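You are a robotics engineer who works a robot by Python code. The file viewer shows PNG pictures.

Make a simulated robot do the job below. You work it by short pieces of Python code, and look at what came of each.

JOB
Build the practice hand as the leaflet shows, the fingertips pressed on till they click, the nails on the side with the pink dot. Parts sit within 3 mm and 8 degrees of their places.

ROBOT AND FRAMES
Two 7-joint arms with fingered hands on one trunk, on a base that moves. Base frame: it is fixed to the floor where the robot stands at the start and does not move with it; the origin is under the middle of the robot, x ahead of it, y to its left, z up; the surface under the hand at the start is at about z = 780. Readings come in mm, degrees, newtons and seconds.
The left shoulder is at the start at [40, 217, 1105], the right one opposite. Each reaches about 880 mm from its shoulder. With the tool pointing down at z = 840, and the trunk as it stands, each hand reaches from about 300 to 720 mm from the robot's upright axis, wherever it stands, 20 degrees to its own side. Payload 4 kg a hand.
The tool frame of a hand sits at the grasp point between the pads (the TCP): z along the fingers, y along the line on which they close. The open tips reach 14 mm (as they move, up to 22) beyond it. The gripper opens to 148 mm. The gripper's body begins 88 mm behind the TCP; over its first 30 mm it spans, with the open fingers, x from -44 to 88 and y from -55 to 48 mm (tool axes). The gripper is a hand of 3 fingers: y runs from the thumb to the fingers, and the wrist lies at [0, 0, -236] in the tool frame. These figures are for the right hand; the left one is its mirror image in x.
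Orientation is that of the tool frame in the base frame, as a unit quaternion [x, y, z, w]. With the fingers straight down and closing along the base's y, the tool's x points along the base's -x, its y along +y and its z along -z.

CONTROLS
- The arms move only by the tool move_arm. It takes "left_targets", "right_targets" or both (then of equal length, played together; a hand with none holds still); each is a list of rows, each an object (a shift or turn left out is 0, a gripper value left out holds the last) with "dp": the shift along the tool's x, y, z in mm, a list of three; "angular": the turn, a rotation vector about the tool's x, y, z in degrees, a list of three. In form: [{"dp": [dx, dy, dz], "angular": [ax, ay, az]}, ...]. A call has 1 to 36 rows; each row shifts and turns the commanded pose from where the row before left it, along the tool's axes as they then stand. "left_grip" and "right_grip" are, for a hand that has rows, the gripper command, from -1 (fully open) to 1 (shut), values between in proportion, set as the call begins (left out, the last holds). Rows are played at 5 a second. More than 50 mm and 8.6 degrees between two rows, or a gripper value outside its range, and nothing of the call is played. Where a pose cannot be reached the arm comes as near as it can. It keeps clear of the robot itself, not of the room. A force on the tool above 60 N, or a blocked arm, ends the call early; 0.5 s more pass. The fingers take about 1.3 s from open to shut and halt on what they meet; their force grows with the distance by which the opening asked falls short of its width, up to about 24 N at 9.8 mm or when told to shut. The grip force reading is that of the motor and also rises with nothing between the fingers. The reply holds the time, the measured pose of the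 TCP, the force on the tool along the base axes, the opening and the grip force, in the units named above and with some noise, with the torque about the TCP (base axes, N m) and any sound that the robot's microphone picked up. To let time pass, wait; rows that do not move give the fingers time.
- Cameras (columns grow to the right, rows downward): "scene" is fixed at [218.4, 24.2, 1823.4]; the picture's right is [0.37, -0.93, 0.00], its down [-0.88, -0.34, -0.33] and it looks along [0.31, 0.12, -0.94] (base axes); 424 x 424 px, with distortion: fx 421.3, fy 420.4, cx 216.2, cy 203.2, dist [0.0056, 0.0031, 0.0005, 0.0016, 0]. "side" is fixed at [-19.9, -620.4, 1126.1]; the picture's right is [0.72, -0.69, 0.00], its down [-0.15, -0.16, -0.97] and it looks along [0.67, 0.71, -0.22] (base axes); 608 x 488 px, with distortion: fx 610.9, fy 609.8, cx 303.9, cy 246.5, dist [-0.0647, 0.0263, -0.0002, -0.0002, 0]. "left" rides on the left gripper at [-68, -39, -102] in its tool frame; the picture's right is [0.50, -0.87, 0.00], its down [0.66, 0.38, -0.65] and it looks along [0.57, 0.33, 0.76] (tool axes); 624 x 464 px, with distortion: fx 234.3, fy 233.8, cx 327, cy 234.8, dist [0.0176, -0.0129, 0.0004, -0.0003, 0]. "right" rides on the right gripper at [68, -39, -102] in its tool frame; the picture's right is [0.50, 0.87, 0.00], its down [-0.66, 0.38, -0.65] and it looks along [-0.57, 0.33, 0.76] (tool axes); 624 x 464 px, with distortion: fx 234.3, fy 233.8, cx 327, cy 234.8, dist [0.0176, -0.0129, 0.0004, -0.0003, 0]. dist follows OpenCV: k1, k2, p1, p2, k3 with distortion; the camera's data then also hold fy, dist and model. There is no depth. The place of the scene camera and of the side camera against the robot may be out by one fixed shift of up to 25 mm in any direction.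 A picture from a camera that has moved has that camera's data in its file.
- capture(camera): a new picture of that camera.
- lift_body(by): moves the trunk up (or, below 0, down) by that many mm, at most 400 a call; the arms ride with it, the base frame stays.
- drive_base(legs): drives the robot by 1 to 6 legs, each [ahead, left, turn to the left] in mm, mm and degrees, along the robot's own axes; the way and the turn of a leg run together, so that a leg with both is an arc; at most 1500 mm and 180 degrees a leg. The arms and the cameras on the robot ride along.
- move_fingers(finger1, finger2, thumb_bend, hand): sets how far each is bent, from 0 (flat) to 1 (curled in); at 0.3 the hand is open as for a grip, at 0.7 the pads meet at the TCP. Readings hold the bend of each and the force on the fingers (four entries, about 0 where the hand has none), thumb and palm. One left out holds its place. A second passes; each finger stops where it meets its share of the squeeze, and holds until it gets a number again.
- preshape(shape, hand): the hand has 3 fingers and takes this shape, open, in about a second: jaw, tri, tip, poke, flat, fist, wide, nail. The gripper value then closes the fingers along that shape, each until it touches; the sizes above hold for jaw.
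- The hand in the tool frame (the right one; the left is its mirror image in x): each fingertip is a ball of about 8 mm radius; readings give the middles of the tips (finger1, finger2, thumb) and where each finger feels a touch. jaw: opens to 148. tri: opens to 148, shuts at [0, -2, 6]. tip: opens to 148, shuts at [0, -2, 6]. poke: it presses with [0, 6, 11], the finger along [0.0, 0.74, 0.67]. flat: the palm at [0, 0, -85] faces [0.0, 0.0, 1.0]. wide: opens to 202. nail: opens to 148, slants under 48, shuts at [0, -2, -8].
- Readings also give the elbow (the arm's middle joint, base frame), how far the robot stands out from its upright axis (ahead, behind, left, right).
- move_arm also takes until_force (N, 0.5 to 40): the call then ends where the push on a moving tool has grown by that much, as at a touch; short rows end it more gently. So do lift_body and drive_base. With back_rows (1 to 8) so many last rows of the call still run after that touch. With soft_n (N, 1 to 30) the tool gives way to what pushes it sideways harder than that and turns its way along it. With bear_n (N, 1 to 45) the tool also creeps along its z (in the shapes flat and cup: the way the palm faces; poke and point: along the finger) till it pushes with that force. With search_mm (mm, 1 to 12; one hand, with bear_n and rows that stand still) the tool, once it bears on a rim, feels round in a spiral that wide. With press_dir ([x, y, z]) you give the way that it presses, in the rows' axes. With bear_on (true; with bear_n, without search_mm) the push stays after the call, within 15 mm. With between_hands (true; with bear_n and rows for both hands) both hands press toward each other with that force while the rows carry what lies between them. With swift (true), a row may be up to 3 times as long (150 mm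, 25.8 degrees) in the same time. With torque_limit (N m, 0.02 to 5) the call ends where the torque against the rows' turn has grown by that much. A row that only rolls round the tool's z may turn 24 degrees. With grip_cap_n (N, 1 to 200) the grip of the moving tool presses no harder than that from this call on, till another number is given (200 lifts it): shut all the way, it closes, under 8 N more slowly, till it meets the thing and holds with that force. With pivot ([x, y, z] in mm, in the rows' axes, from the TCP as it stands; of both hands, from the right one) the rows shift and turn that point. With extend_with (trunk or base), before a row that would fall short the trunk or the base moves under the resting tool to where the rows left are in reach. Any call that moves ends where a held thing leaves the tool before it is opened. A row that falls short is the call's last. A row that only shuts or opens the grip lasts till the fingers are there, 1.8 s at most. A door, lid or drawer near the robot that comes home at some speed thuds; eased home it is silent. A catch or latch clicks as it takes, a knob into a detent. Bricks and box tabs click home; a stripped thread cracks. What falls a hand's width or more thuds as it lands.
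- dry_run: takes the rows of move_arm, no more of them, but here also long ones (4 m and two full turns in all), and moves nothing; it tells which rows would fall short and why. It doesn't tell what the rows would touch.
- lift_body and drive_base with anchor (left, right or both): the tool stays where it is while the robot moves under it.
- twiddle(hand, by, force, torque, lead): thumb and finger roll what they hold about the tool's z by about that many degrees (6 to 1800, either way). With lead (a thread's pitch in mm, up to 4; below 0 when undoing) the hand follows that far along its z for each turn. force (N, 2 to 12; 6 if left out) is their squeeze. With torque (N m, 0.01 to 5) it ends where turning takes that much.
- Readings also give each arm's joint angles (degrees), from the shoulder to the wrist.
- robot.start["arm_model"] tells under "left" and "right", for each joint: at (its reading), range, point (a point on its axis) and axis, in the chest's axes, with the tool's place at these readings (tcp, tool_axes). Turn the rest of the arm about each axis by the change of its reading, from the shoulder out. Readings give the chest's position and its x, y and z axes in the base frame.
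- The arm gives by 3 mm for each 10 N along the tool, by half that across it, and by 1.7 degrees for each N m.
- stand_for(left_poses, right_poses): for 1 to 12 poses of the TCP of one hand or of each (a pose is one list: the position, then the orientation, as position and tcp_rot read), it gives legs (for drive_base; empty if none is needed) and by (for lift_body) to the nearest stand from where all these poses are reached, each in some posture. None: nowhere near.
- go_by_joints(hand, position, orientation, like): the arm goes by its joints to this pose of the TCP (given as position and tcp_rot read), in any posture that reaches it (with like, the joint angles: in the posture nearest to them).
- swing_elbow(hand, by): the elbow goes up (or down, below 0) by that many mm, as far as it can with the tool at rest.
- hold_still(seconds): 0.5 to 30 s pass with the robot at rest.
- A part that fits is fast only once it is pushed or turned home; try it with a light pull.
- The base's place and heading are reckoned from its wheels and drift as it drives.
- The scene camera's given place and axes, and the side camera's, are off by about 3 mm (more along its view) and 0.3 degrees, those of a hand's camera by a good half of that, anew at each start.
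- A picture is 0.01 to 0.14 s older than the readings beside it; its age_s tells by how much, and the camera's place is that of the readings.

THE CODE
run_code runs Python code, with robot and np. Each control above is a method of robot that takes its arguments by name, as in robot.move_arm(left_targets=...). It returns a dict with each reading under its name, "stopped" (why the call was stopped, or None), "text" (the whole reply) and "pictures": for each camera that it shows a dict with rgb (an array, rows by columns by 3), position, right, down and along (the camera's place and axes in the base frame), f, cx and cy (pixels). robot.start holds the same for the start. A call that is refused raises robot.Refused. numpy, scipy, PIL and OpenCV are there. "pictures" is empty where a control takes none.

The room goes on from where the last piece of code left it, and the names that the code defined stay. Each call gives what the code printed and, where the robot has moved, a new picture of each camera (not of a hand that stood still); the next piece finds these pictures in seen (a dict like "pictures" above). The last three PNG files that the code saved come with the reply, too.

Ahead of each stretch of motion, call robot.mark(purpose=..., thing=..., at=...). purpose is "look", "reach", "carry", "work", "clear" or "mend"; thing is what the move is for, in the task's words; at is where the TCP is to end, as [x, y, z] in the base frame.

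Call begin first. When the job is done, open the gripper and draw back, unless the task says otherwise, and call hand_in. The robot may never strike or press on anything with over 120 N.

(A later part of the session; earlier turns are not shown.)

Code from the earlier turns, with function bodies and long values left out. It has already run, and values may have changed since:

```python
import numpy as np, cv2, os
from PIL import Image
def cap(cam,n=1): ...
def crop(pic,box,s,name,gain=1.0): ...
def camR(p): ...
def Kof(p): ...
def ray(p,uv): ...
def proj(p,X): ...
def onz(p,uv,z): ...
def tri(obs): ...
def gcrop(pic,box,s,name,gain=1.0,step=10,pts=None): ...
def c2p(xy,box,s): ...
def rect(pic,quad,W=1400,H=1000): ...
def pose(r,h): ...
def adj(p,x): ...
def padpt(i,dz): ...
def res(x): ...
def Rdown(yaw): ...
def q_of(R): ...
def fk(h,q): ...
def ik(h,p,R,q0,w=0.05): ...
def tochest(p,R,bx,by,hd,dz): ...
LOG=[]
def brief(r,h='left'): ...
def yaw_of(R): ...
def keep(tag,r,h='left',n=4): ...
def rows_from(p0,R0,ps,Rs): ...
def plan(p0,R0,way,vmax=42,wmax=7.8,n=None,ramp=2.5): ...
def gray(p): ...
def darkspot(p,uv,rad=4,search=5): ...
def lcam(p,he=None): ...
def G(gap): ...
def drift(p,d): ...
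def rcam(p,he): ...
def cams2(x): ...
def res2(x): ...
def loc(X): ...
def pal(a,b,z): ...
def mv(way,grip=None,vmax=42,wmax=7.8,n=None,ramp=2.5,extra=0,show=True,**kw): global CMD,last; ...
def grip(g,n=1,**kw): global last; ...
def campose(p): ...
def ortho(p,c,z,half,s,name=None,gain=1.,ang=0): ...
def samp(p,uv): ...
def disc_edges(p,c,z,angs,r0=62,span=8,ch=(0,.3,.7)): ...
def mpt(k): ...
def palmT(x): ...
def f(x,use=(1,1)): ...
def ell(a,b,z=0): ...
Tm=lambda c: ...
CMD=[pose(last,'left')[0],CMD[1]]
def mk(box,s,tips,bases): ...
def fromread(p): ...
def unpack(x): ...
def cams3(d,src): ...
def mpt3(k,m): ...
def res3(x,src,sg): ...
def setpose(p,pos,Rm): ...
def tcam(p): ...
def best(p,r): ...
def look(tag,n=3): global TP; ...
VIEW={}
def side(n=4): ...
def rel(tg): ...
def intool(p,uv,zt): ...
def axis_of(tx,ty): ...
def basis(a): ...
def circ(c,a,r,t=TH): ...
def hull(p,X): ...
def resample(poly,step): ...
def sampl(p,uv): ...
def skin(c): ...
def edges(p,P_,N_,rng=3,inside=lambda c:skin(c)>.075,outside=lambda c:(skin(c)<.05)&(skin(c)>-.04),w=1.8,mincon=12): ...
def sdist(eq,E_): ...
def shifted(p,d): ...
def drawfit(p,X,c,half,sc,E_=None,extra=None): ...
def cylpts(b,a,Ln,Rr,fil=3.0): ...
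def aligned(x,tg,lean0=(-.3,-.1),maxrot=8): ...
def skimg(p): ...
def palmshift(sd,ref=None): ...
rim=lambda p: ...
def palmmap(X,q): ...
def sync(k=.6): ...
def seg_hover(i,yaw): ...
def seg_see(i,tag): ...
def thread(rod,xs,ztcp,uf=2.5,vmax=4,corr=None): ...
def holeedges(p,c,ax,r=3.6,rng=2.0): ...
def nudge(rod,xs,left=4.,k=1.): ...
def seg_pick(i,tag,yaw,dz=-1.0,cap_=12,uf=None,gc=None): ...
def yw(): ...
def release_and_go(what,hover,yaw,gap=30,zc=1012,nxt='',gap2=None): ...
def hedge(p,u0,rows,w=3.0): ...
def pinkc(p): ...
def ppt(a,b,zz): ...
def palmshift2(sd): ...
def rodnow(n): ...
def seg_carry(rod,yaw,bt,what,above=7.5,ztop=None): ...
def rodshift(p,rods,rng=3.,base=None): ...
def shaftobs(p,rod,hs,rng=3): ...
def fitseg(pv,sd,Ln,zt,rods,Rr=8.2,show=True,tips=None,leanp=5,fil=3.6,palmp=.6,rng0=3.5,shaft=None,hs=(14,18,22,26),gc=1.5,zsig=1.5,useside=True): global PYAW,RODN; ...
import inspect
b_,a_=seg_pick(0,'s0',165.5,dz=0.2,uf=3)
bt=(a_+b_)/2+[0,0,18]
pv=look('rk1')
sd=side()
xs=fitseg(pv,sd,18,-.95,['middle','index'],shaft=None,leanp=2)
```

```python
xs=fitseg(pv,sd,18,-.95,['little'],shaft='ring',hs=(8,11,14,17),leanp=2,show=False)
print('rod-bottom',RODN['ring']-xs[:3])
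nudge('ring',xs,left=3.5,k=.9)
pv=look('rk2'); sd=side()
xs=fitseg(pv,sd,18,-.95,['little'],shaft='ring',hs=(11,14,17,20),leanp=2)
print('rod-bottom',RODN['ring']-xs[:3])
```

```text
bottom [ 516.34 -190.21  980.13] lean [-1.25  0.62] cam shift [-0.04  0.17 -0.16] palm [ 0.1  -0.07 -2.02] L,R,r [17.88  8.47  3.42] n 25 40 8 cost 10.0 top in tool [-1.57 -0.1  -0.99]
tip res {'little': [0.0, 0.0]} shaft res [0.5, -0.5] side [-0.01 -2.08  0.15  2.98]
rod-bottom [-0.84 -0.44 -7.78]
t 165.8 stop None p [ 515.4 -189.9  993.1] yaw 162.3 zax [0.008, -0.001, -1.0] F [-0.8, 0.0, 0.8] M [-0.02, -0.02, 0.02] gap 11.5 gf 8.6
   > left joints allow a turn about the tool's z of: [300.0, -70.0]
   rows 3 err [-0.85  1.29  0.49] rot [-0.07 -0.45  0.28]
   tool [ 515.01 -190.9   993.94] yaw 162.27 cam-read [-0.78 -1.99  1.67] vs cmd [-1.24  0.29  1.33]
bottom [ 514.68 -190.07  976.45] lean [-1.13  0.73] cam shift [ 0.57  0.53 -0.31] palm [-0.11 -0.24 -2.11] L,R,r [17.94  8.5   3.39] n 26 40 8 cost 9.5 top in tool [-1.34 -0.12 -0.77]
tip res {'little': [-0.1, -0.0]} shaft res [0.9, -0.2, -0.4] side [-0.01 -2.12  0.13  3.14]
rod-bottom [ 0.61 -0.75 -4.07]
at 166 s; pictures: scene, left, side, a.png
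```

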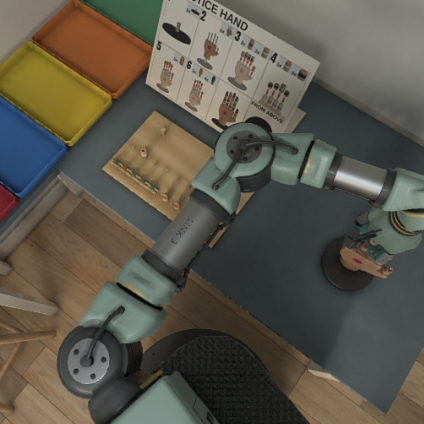

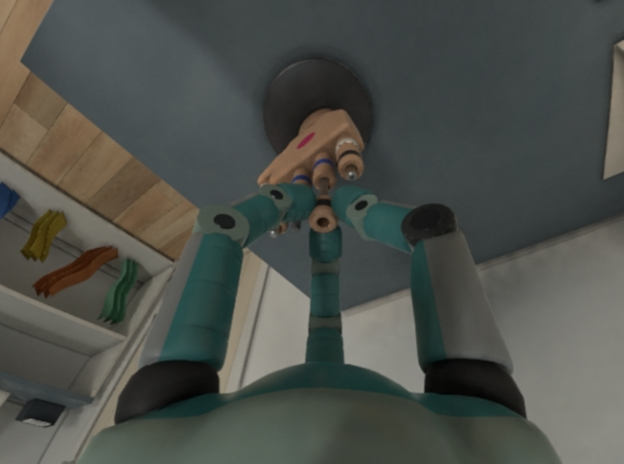

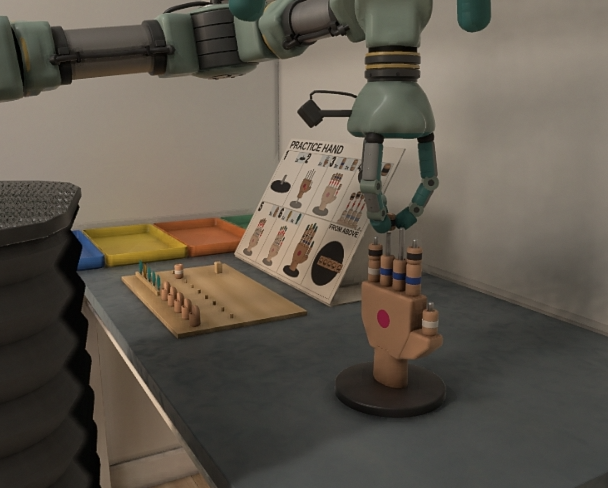

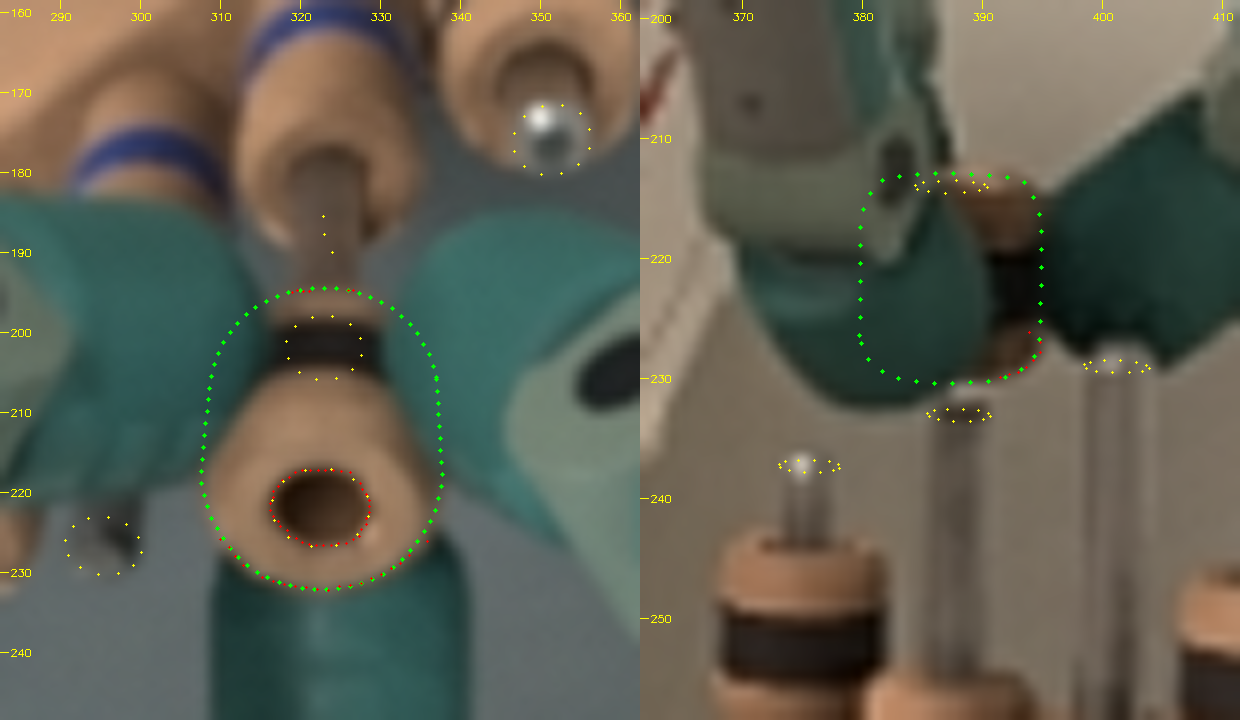

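```python
r=thread('ring',xs,983.0,corr=[.4,-.5],vmax=3)
```

```text
t 167.8 stop None p [ 515.2 -192.7  981.1] yaw 162.3 zax [0.006, 0.001, -1.0] F [-0.3, -0.3, 0.7] M [-0.01, -0.02, -0.01] gap 11.3 gf 8.6
   > left joints allow a turn about the tool's z of: [300.0, -70.0]
   rows 7 err [-1.45 -1.01 -0.88] rot [ 0.06 -0.36  0.28]
   tool [ 515.46 -192.62  981.47] yaw 162.30 cam-read [0.52 0.15 0.73] vs cmd [-1.18 -0.94 -0.51]
palm shift [ 1.8   0.01 -0.1 ]
at 168 s; pictures: scene, left, side, a.png
```

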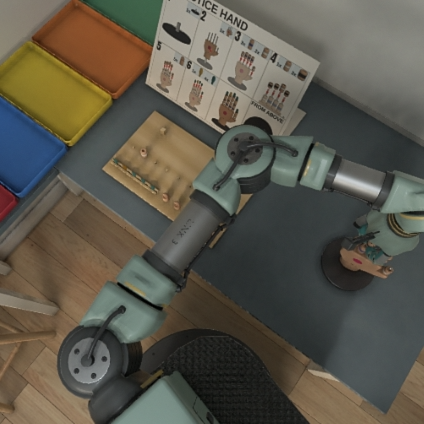

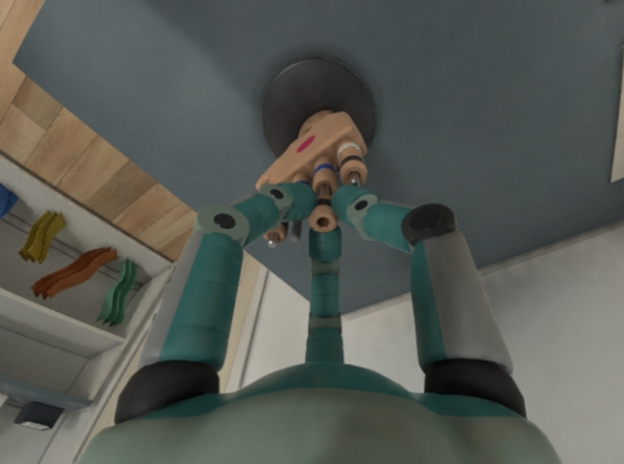

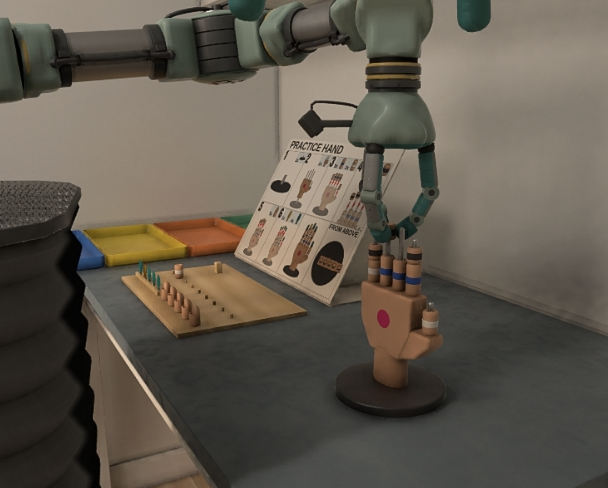

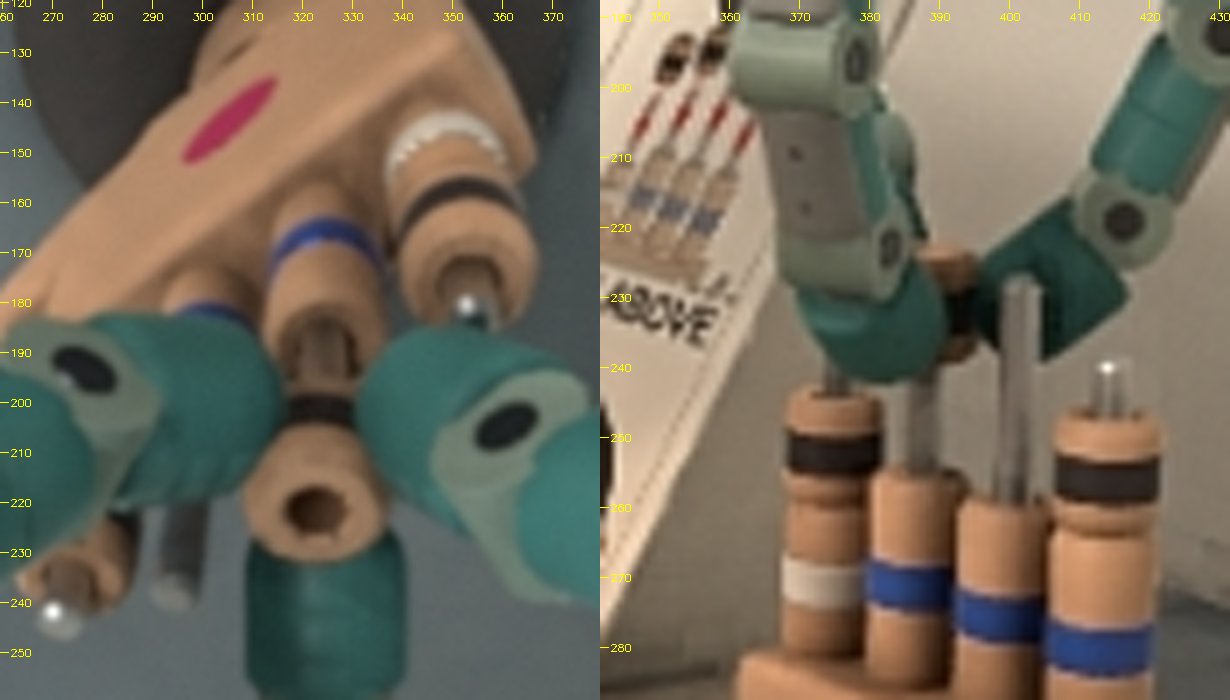

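```python
print([(k,np.round(v['position']).tolist(),round(yaw_of(v['tool'][1]))) for k,v in VIEW.items() if k.startswith('s') and 'tool' in v])
NAIL={0:np.array([510,321,815.]),1:np.array([517,350,815.]),2:np.array([525,380,815.]),3:np.array([533,410,815.]),4:np.array([541,441,815.])}
FT={0:np.array([465,132,810.]),1:np.array([473,168,810.]),2:np.array([482,203,810.]),3:np.array([492,239,810.]),4:np.array([501,274,810.])}
def tiles(pts,n=12,half=22,s=6,name='a.png',views=None,gain=1.3,cols=4):
    L=[]
    for k,v in VIEW.items():
        if views and k not in views: continue
        for j,X in pts.items():
            uv=proj(v,X); d=(X-v['position'])@np.array(v['along'])
            if d>0 and half<uv[0]<624-half and half<uv[1]<464-half: L.append((d,k,j,uv))
    L.sort(key=lambda a:a[0]); out=[]
    for d,k,j,uv in L[:n]:
        c=uv.astype(int); im=gcrop(VIEW[k],(c[0]-half,c[1]-half,c[0]+half,c[1]+half),s,'tmp.jpg',gain,step=1000)
        cv2.putText(im,f'{k} {j} d{d:.0f}',(4,14),0,.45,(255,255,0),1); out.append(im)
    while len(out)%cols: out.append(np.zeros_like(out[0]))
    Image.fromarray(np.vstack([np.hstack(out[i:i+cols]) for i in range(0,len(out),cols)])).save(name)
tiles(NAIL,n=16,half=36,s=4,name='a.png',views=[k for k in VIEW if k.endswith(('hover','low'))])
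tiles(FT,n=16,half=45,s=3,name='b.png',views=[k for k in VIEW if k.endswith(('hover','low'))])
```

```text
[('s8_hover', [546.0, 202.0, 966.0], 106), ('s8_low', [546.0, 203.0, 924.0], 106), ('s8_grip', [546.0, 203.0, 924.0], 106), ('s6_hover', [566.0, 279.0, 959.0], 106), ('s6_low', [568.0, 276.0, 923.0], 106), ('s6_grip', [568.0, 276.0, 923.0], 106), ('s5_hover', [578.0, 314.0, 950.0], 106), ('s5_low', [576.0, 314.0, 917.0], 106), ('s5_grip', [576.0, 314.0, 917.0], 106), ('s4_hover', [587.0, 353.0, 956.0], 106), ('s4_low', [586.0, 348.0, 927.0], 106), ('s4_grip', [586.0, 349.0, 927.0], 106), ('s2_hover', [640.0, 401.0, 950.0], 78), ('s2_low', [636.0, 406.0, 917.0], 78), ('s2_grip', [636.0, 406.0, 917.0], 78), ('s7_hover', [556.0, 86.0, 939.0], -44), ('s7_low', [555.0, 81.0, 909.0], -44), ('s7_grip', [555.0, 81.0, 909.0], -44), ('s3_hover', [629.0, 365.0, 939.0], 76), ('s3_low', [634.0, 363.0, 909.0], 76), ('s3_grip', [634.0, 363.0, 909.0], 76), ('s0_hover', [543.0, 480.0, 941.0], 165), ('s0_low', [546.0, 476.0, 907.0], 165), ('s0_grip', [547.0, 477.0, 907.0], 165)]
at 168 s; pictures: a.png, b.png
```

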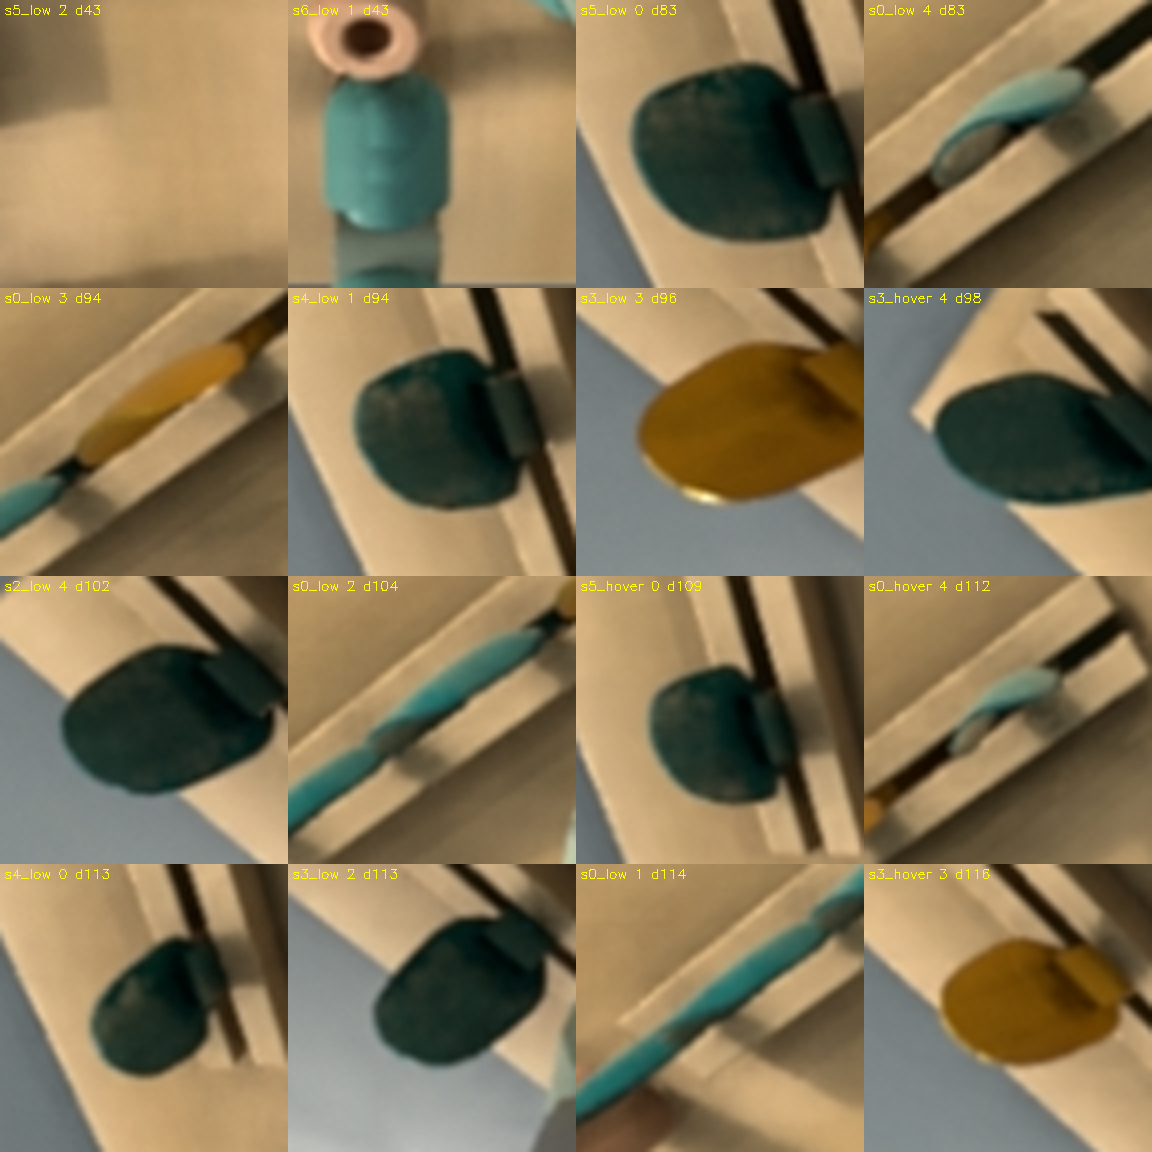

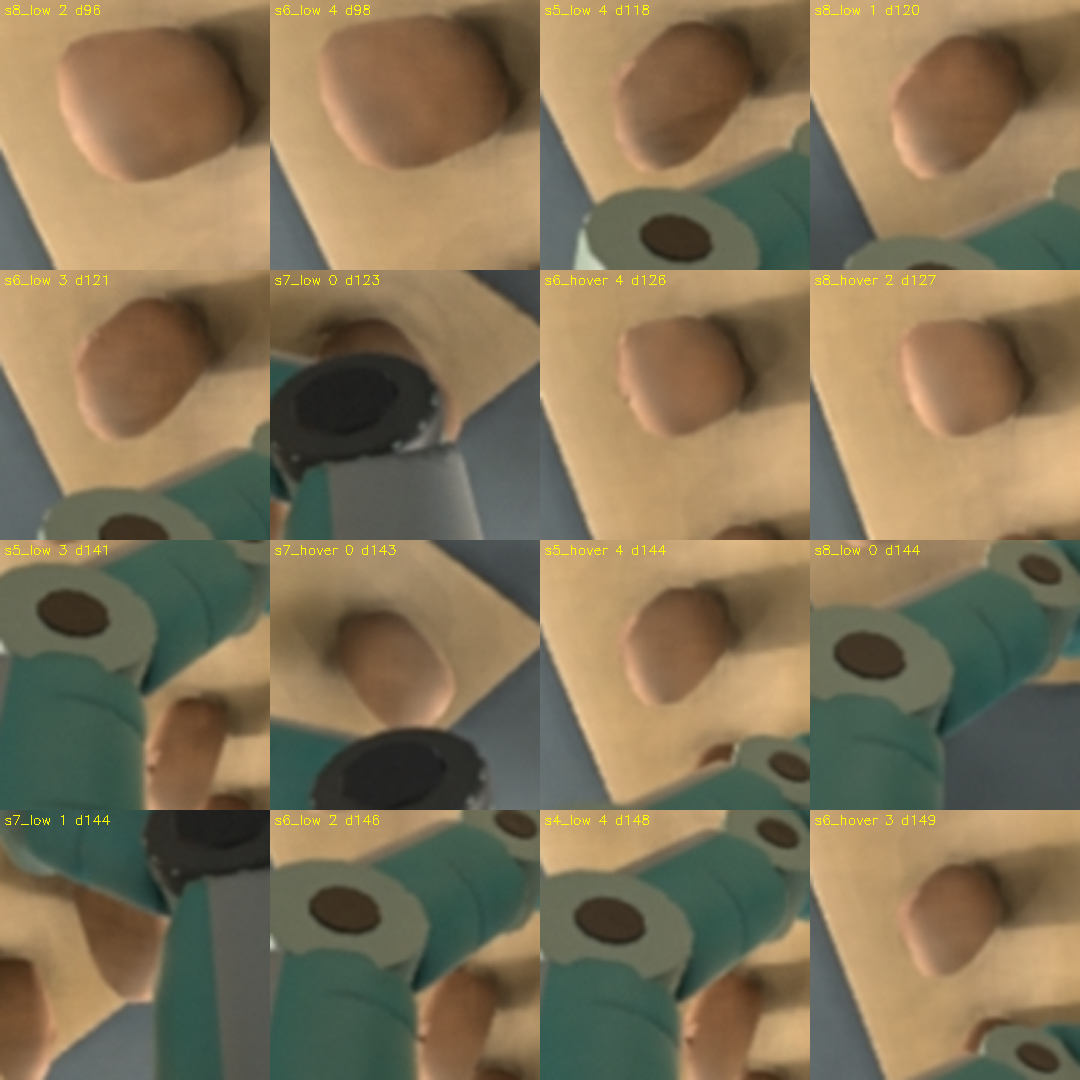

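```python
robot.mark(purpose='clear',thing='black segment on the ring finger',at=[float(CMD[0][0]),float(CMD[0][1]),1012.])
r=mv([(CMD[0]+[0,0,1.5],CMD[1])],grip=G(30),vmax=3,ramp=1,extra=2)
r=release_and_go('black segment on the ring finger',seg_hover(1,195.5),195.5,gap=None,nxt='white segment for the middle finger')
X=seg_see(1,'s1_hover')
```

```text
t 169.7 stop None p [ 516.  -193.1  983.7] yaw 162.3 zax [0.004, -0.001, -1.0] F [0.3, 0.3, -1.1] M [0.03, 0.02, 0.03] gap 29.1 gf 0.1
   > left joints allow a turn about the tool's z of: [300.0, -70.0]
   rows 4 err [-0.65 -1.41  0.22] rot [-0.04 -0.23  0.28]
t 174.5 stop None p [590.4 385.8 848.8] yaw -164.1 zax [0.004, -0.001, -1.0] F [-0.6, -0.2, 0.4] M [0.01, -0.03, 0.02] gap 28.8 gf 0.0
   > left joints allow a turn about the tool's z of: [270.0, -60.0]
   rows 18 err [-0.69  2.22  2.5 ] rot [-0.08 -0.24  0.37]
   tool [589.95 385.54 848.79] yaw -164.21 cam-read [-0.89 -0.52 -0.03] vs cmd [-1.13  1.96  2.49]
seg 1 seen [591.19 382.04 814.3 ] d [ 0.18 -0.68  0.  ]
at 175 s; pictures: scene, left, side, a.png
```

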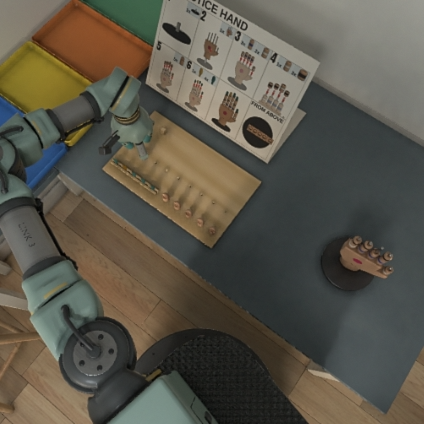

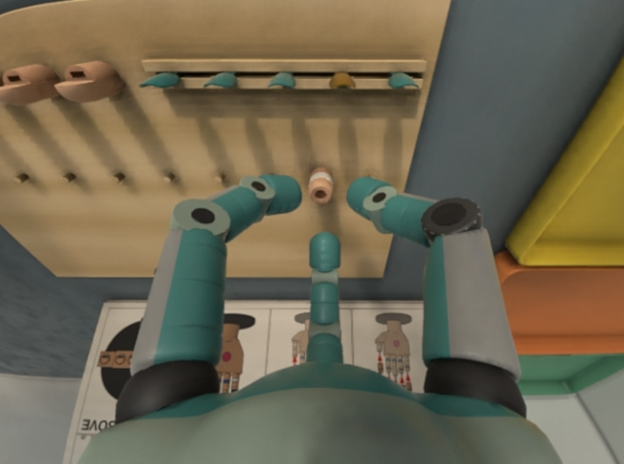

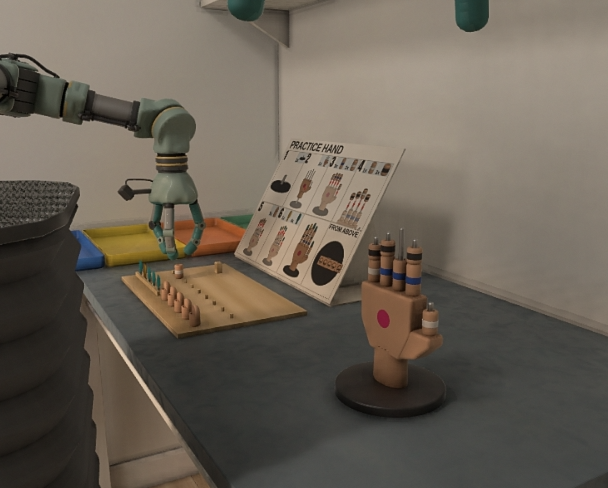

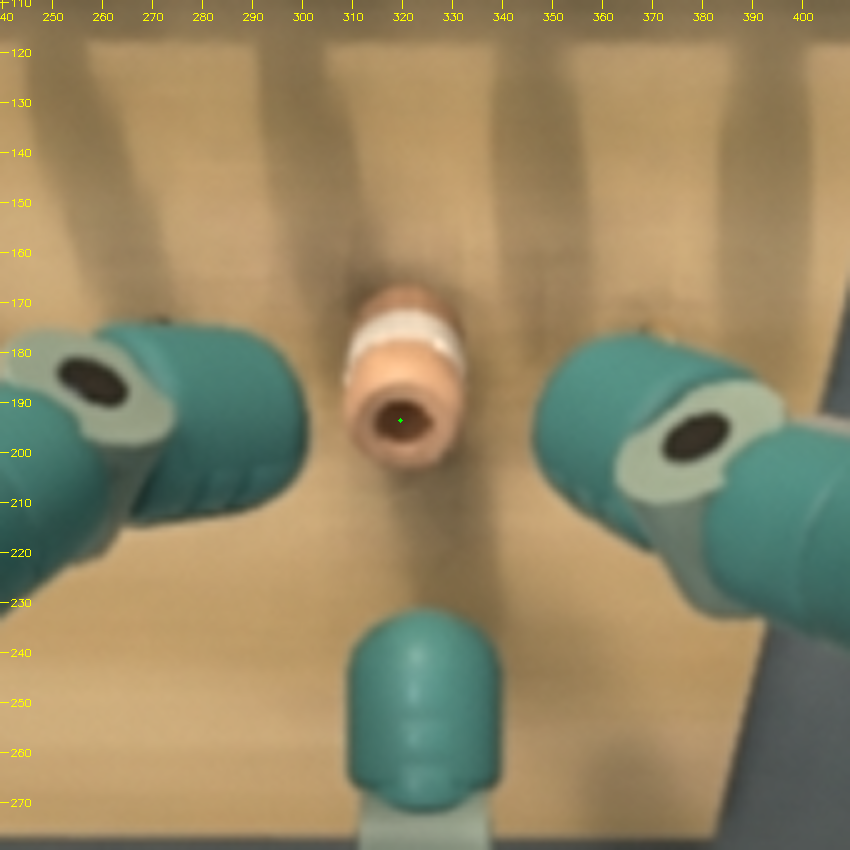

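```python
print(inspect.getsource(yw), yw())
b_,a_=seg_pick(1,'s1',195.5,dz=0.2,uf=3)
```

```text
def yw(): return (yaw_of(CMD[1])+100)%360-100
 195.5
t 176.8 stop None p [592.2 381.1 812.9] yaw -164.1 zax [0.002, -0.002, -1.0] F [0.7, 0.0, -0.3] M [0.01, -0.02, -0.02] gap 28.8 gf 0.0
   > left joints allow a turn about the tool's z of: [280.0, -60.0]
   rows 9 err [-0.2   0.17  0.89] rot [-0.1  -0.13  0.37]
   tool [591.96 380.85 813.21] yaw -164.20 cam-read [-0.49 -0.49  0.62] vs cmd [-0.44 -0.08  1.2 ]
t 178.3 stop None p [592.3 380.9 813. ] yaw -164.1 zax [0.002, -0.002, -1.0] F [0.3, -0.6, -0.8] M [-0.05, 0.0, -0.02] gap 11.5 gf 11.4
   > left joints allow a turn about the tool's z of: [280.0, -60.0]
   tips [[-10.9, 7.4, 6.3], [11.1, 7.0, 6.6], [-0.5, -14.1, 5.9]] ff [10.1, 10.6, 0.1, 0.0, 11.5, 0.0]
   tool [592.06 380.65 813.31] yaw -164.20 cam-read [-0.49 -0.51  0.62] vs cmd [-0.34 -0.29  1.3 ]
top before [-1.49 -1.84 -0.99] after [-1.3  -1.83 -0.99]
at 178 s; pictures: scene, left, side, a.png
```

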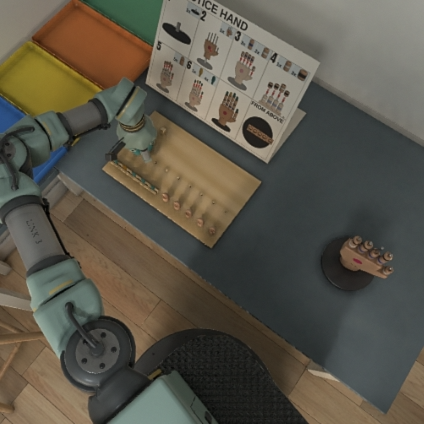

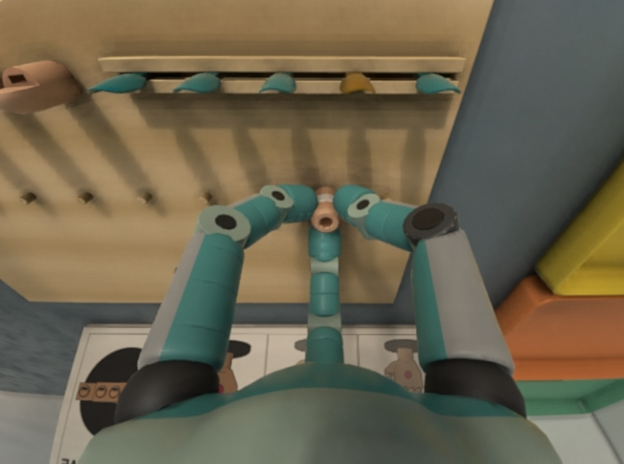

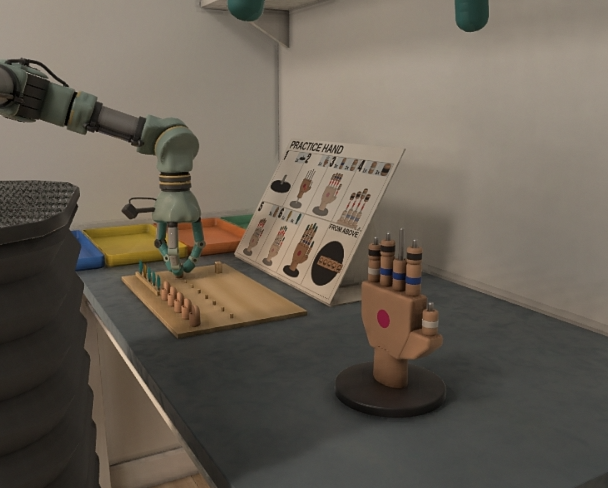

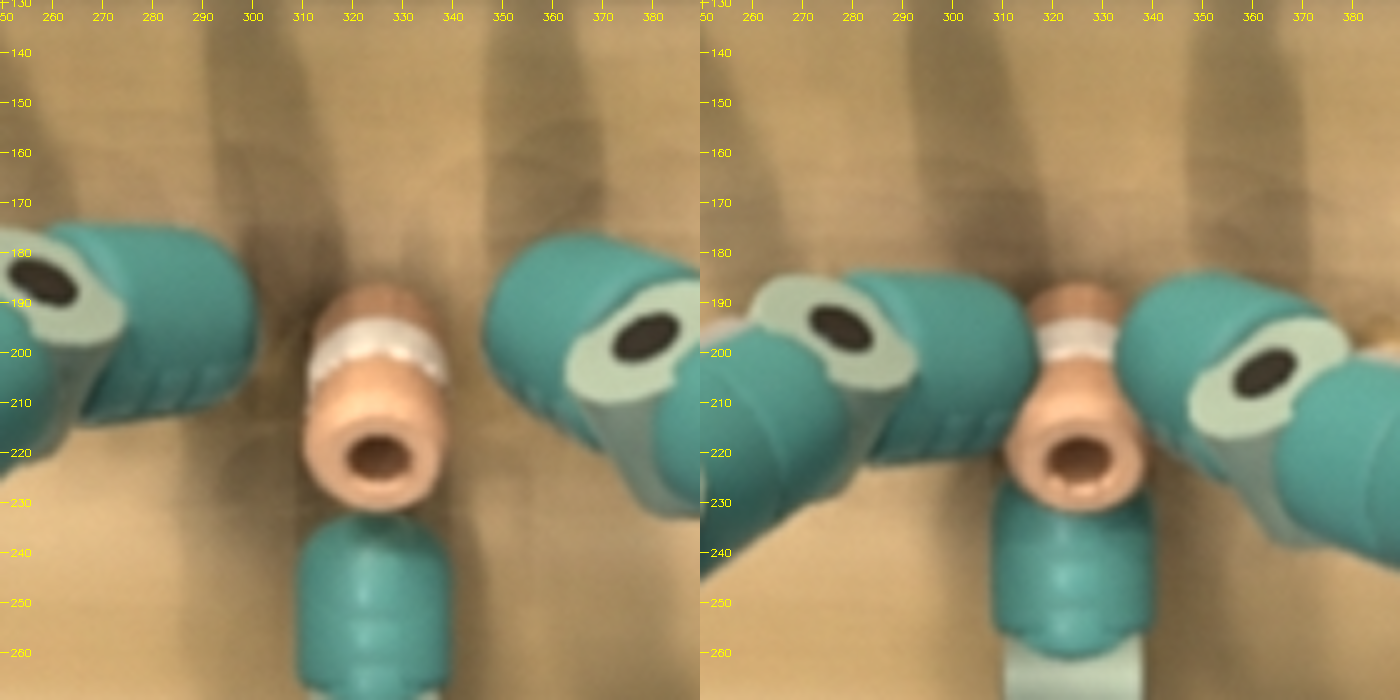

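```python
pv=look('s1_grip8',8)
bt=np.array([-1.3,-1.2,26.])
r=seg_carry('middle',164,bt,'white segment on the middle finger',above=7.5)
pv=look('mw1'); sd=side()
xs=fitseg(pv,sd,27,-1.,['little','ring'],shaft='middle',hs=(12,15,18,21),leanp=2,gc=-1.5)
print('rod-bottom',RODN['middle']-xs[:3])
```

```text
tool [592.06 380.65 813.31] yaw -164.20 cam-read [-0.49 -0.51  0.62] vs cmd [-0.34 -0.29  1.3 ]
t 183.3 stop None p [ 510.4 -212.2 1013.5] yaw 163.9 zax [0.004, -0.003, -1.0] F [0.1, 0.0, -0.7] M [0.0, -0.01, 0.04] gap 11.9 gf 12.0
   > left joints allow a turn about the tool's z of: [300.0, -70.0]
   rows 19 err [-1.72  1.5  -0.73] rot [-0.15 -0.21 -0.1 ]
   tool [ 510.6  -211.88 1014.36] yaw 163.99 cam-read [0.39 0.63 1.72] vs cmd [-1.53  1.82  0.13]
bottom [ 511.03 -209.58  988.95] lean [0.01 0.93] cam shift [0.42 0.22 0.1 ] palm [ 0.12 -0.36 -2.44] L,R,r [26.93  8.38  3.46] n 41 40 30 cost 11.4 top in tool [-0.66 -2.42 -1.42]
tip res {'little': [-0.1, -0.1], 'ring': [-0.2, -0.6]} shaft res [0.1, -0.1, -0.4, -0.0] side [-0.06 -2.16  0.15  3.27]
rod-bottom [ 0.23 -2.97 -8.19]
at 183 s; pictures: scene, left, side, a.png
```

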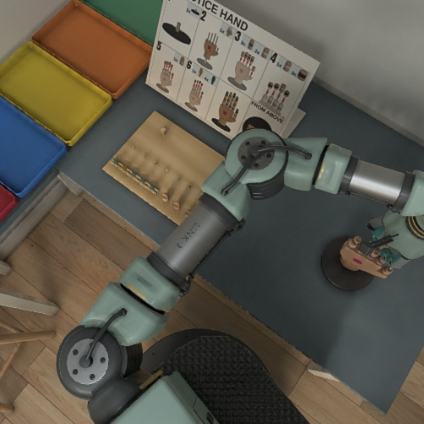

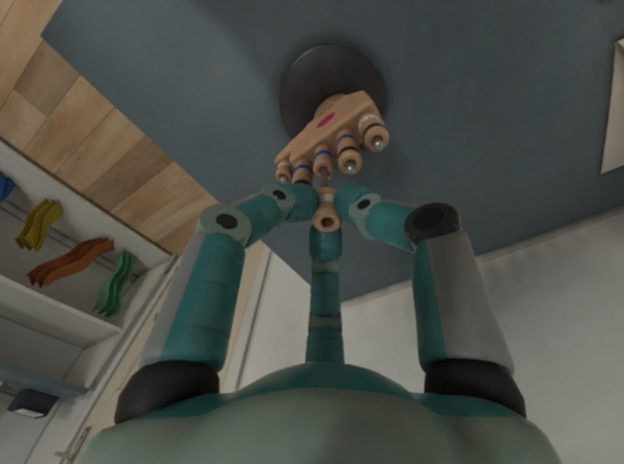

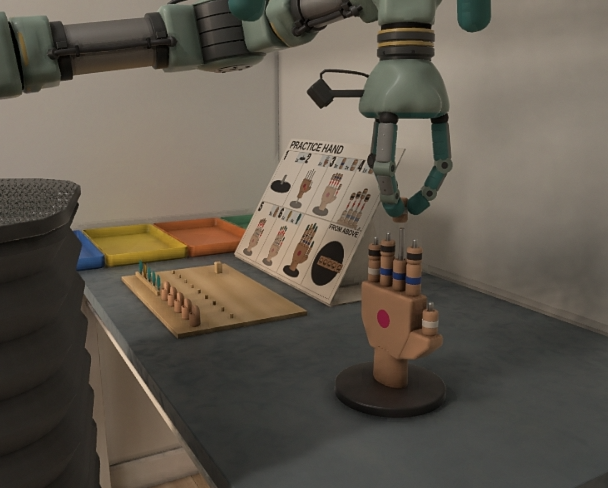

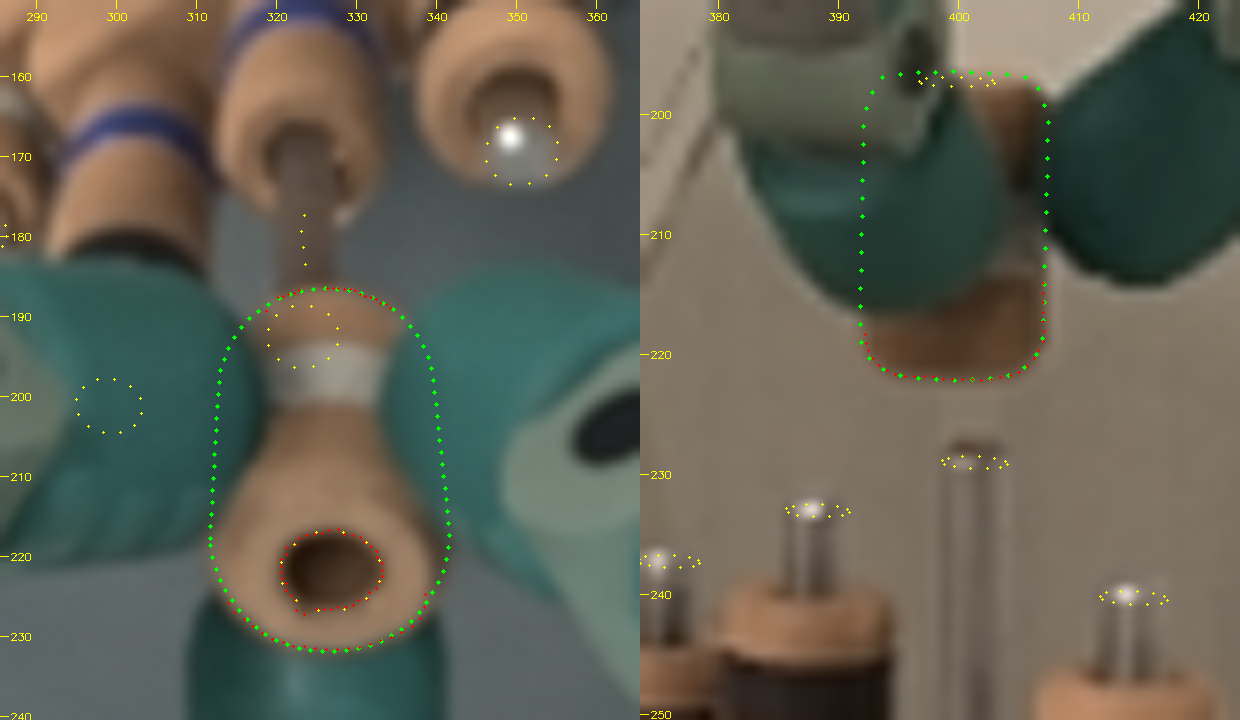

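```python
nudge('middle',xs,left=4,k=.9)
pv=look('mw2'); sd=side()
xs=fitseg(pv,sd,27,-1.,['little','ring'],shaft='middle',hs=(14,17,20,23),leanp=2,gc=-2)
print('rod-bottom',RODN['middle']-xs[:3])
```

```text
t 184.3 stop None p [ 511.1 -215.5 1009. ] yaw 163.8 zax [0.004, -0.001, -1.0] F [-0.1, -0.3, -0.1] M [0.03, 0.0, -0.02] gap 11.6 gf 11.9
   > left joints allow a turn about the tool's z of: [300.0, -70.0]
   rows 3 err [-1.23  0.87 -1.04] rot [-0.03 -0.23 -0.21]
   tool [ 510.29 -215.48 1009.1 ] yaw 163.88 cam-read [-1.62  0.05  0.19] vs cmd [-2.04  0.9  -0.95]
bottom [ 511.17 -212.89  984.47] lean [-0.25  0.49] cam shift [0.43 0.65 1.59] palm [ 0.03 -0.46 -2.27] L,R,r [27.03  8.42  3.45] n 38 40 30 cost 25.8 top in tool [-0.28 -2.17 -0.81]
tip res {'little': [0.1, -0.4], 'ring': [0.3, -0.1]} shaft res [0.3, 0.3, -0.3] side [ 0.03 -2.12  0.12  3.27]
rod-bottom [ 0.02  0.23 -3.7 ]
at 184 s; pictures: scene, left, side, a.png
```

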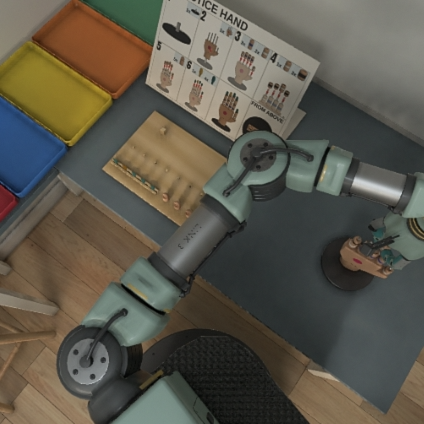

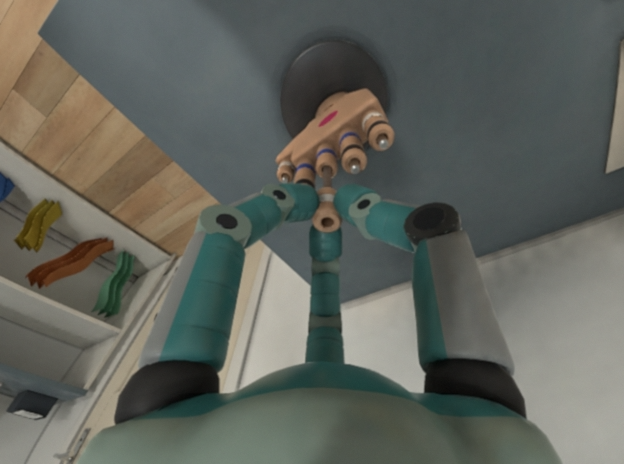

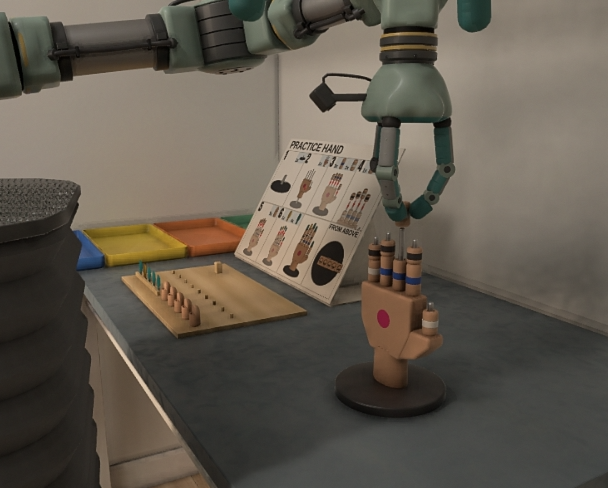

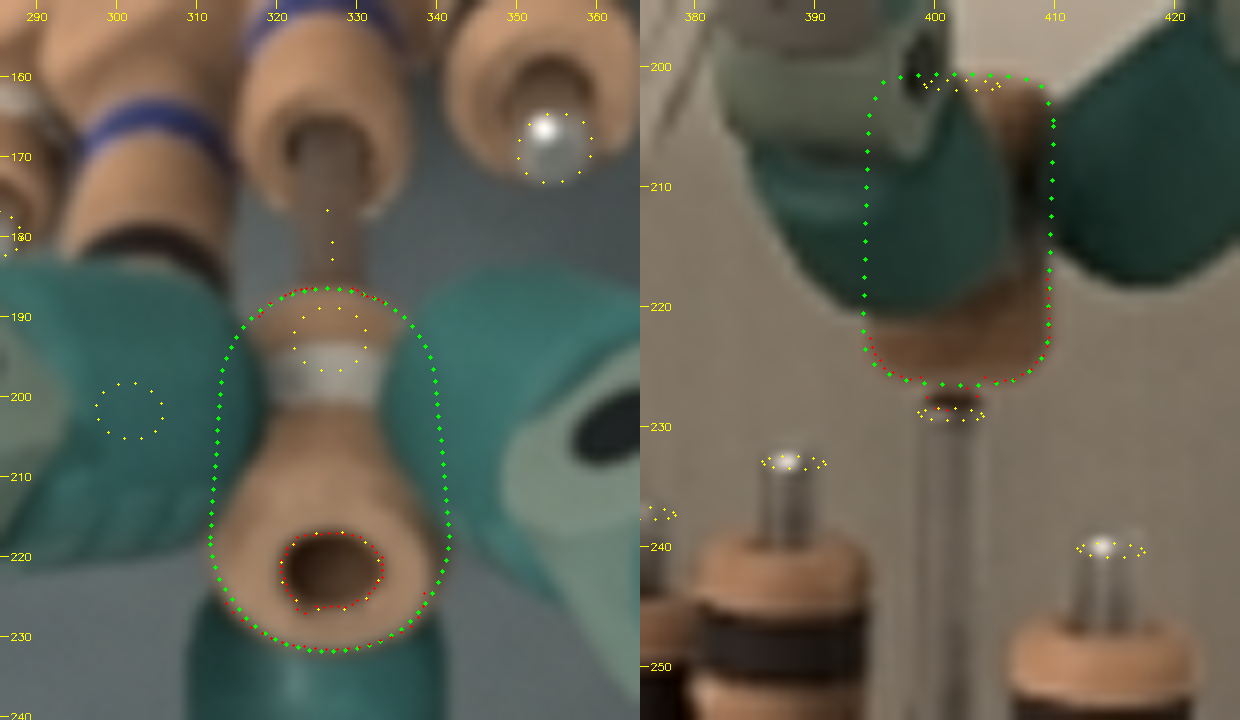

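```python
r=thread('middle',xs,993.0)
v=VIEW['s1_hover']; gcrop(v,(0,45,150,125),8,'b.png',1.3)
gcrop(VIEW['s1_grip8'],(0,40,160,130),8,'c.png',1.3);
```

```text
t 186.3 stop None p [ 510.7 -214.1  992.4] yaw 163.8 zax [0.004, -0.001, -1.0] F [-0.7, -0.2, 0.3] M [0.0, 0.0, -0.01] gap 12.1 gf 12.4
   > left joints allow a turn about the tool's z of: [300.0, -70.0]
   rows 8 err [-1.66  2.05  0.04] rot [-0.03 -0.23 -0.21]
   tool [ 510.64 -215.25  992.18] yaw 163.90 cam-read [-0.12 -2.29 -0.44] vs cmd [-1.72  0.9  -0.18]
palm shift [ 1.67  0.15 -0.19]
at 186 s; pictures: scene, left, side, a.png, b.png, c.png
```

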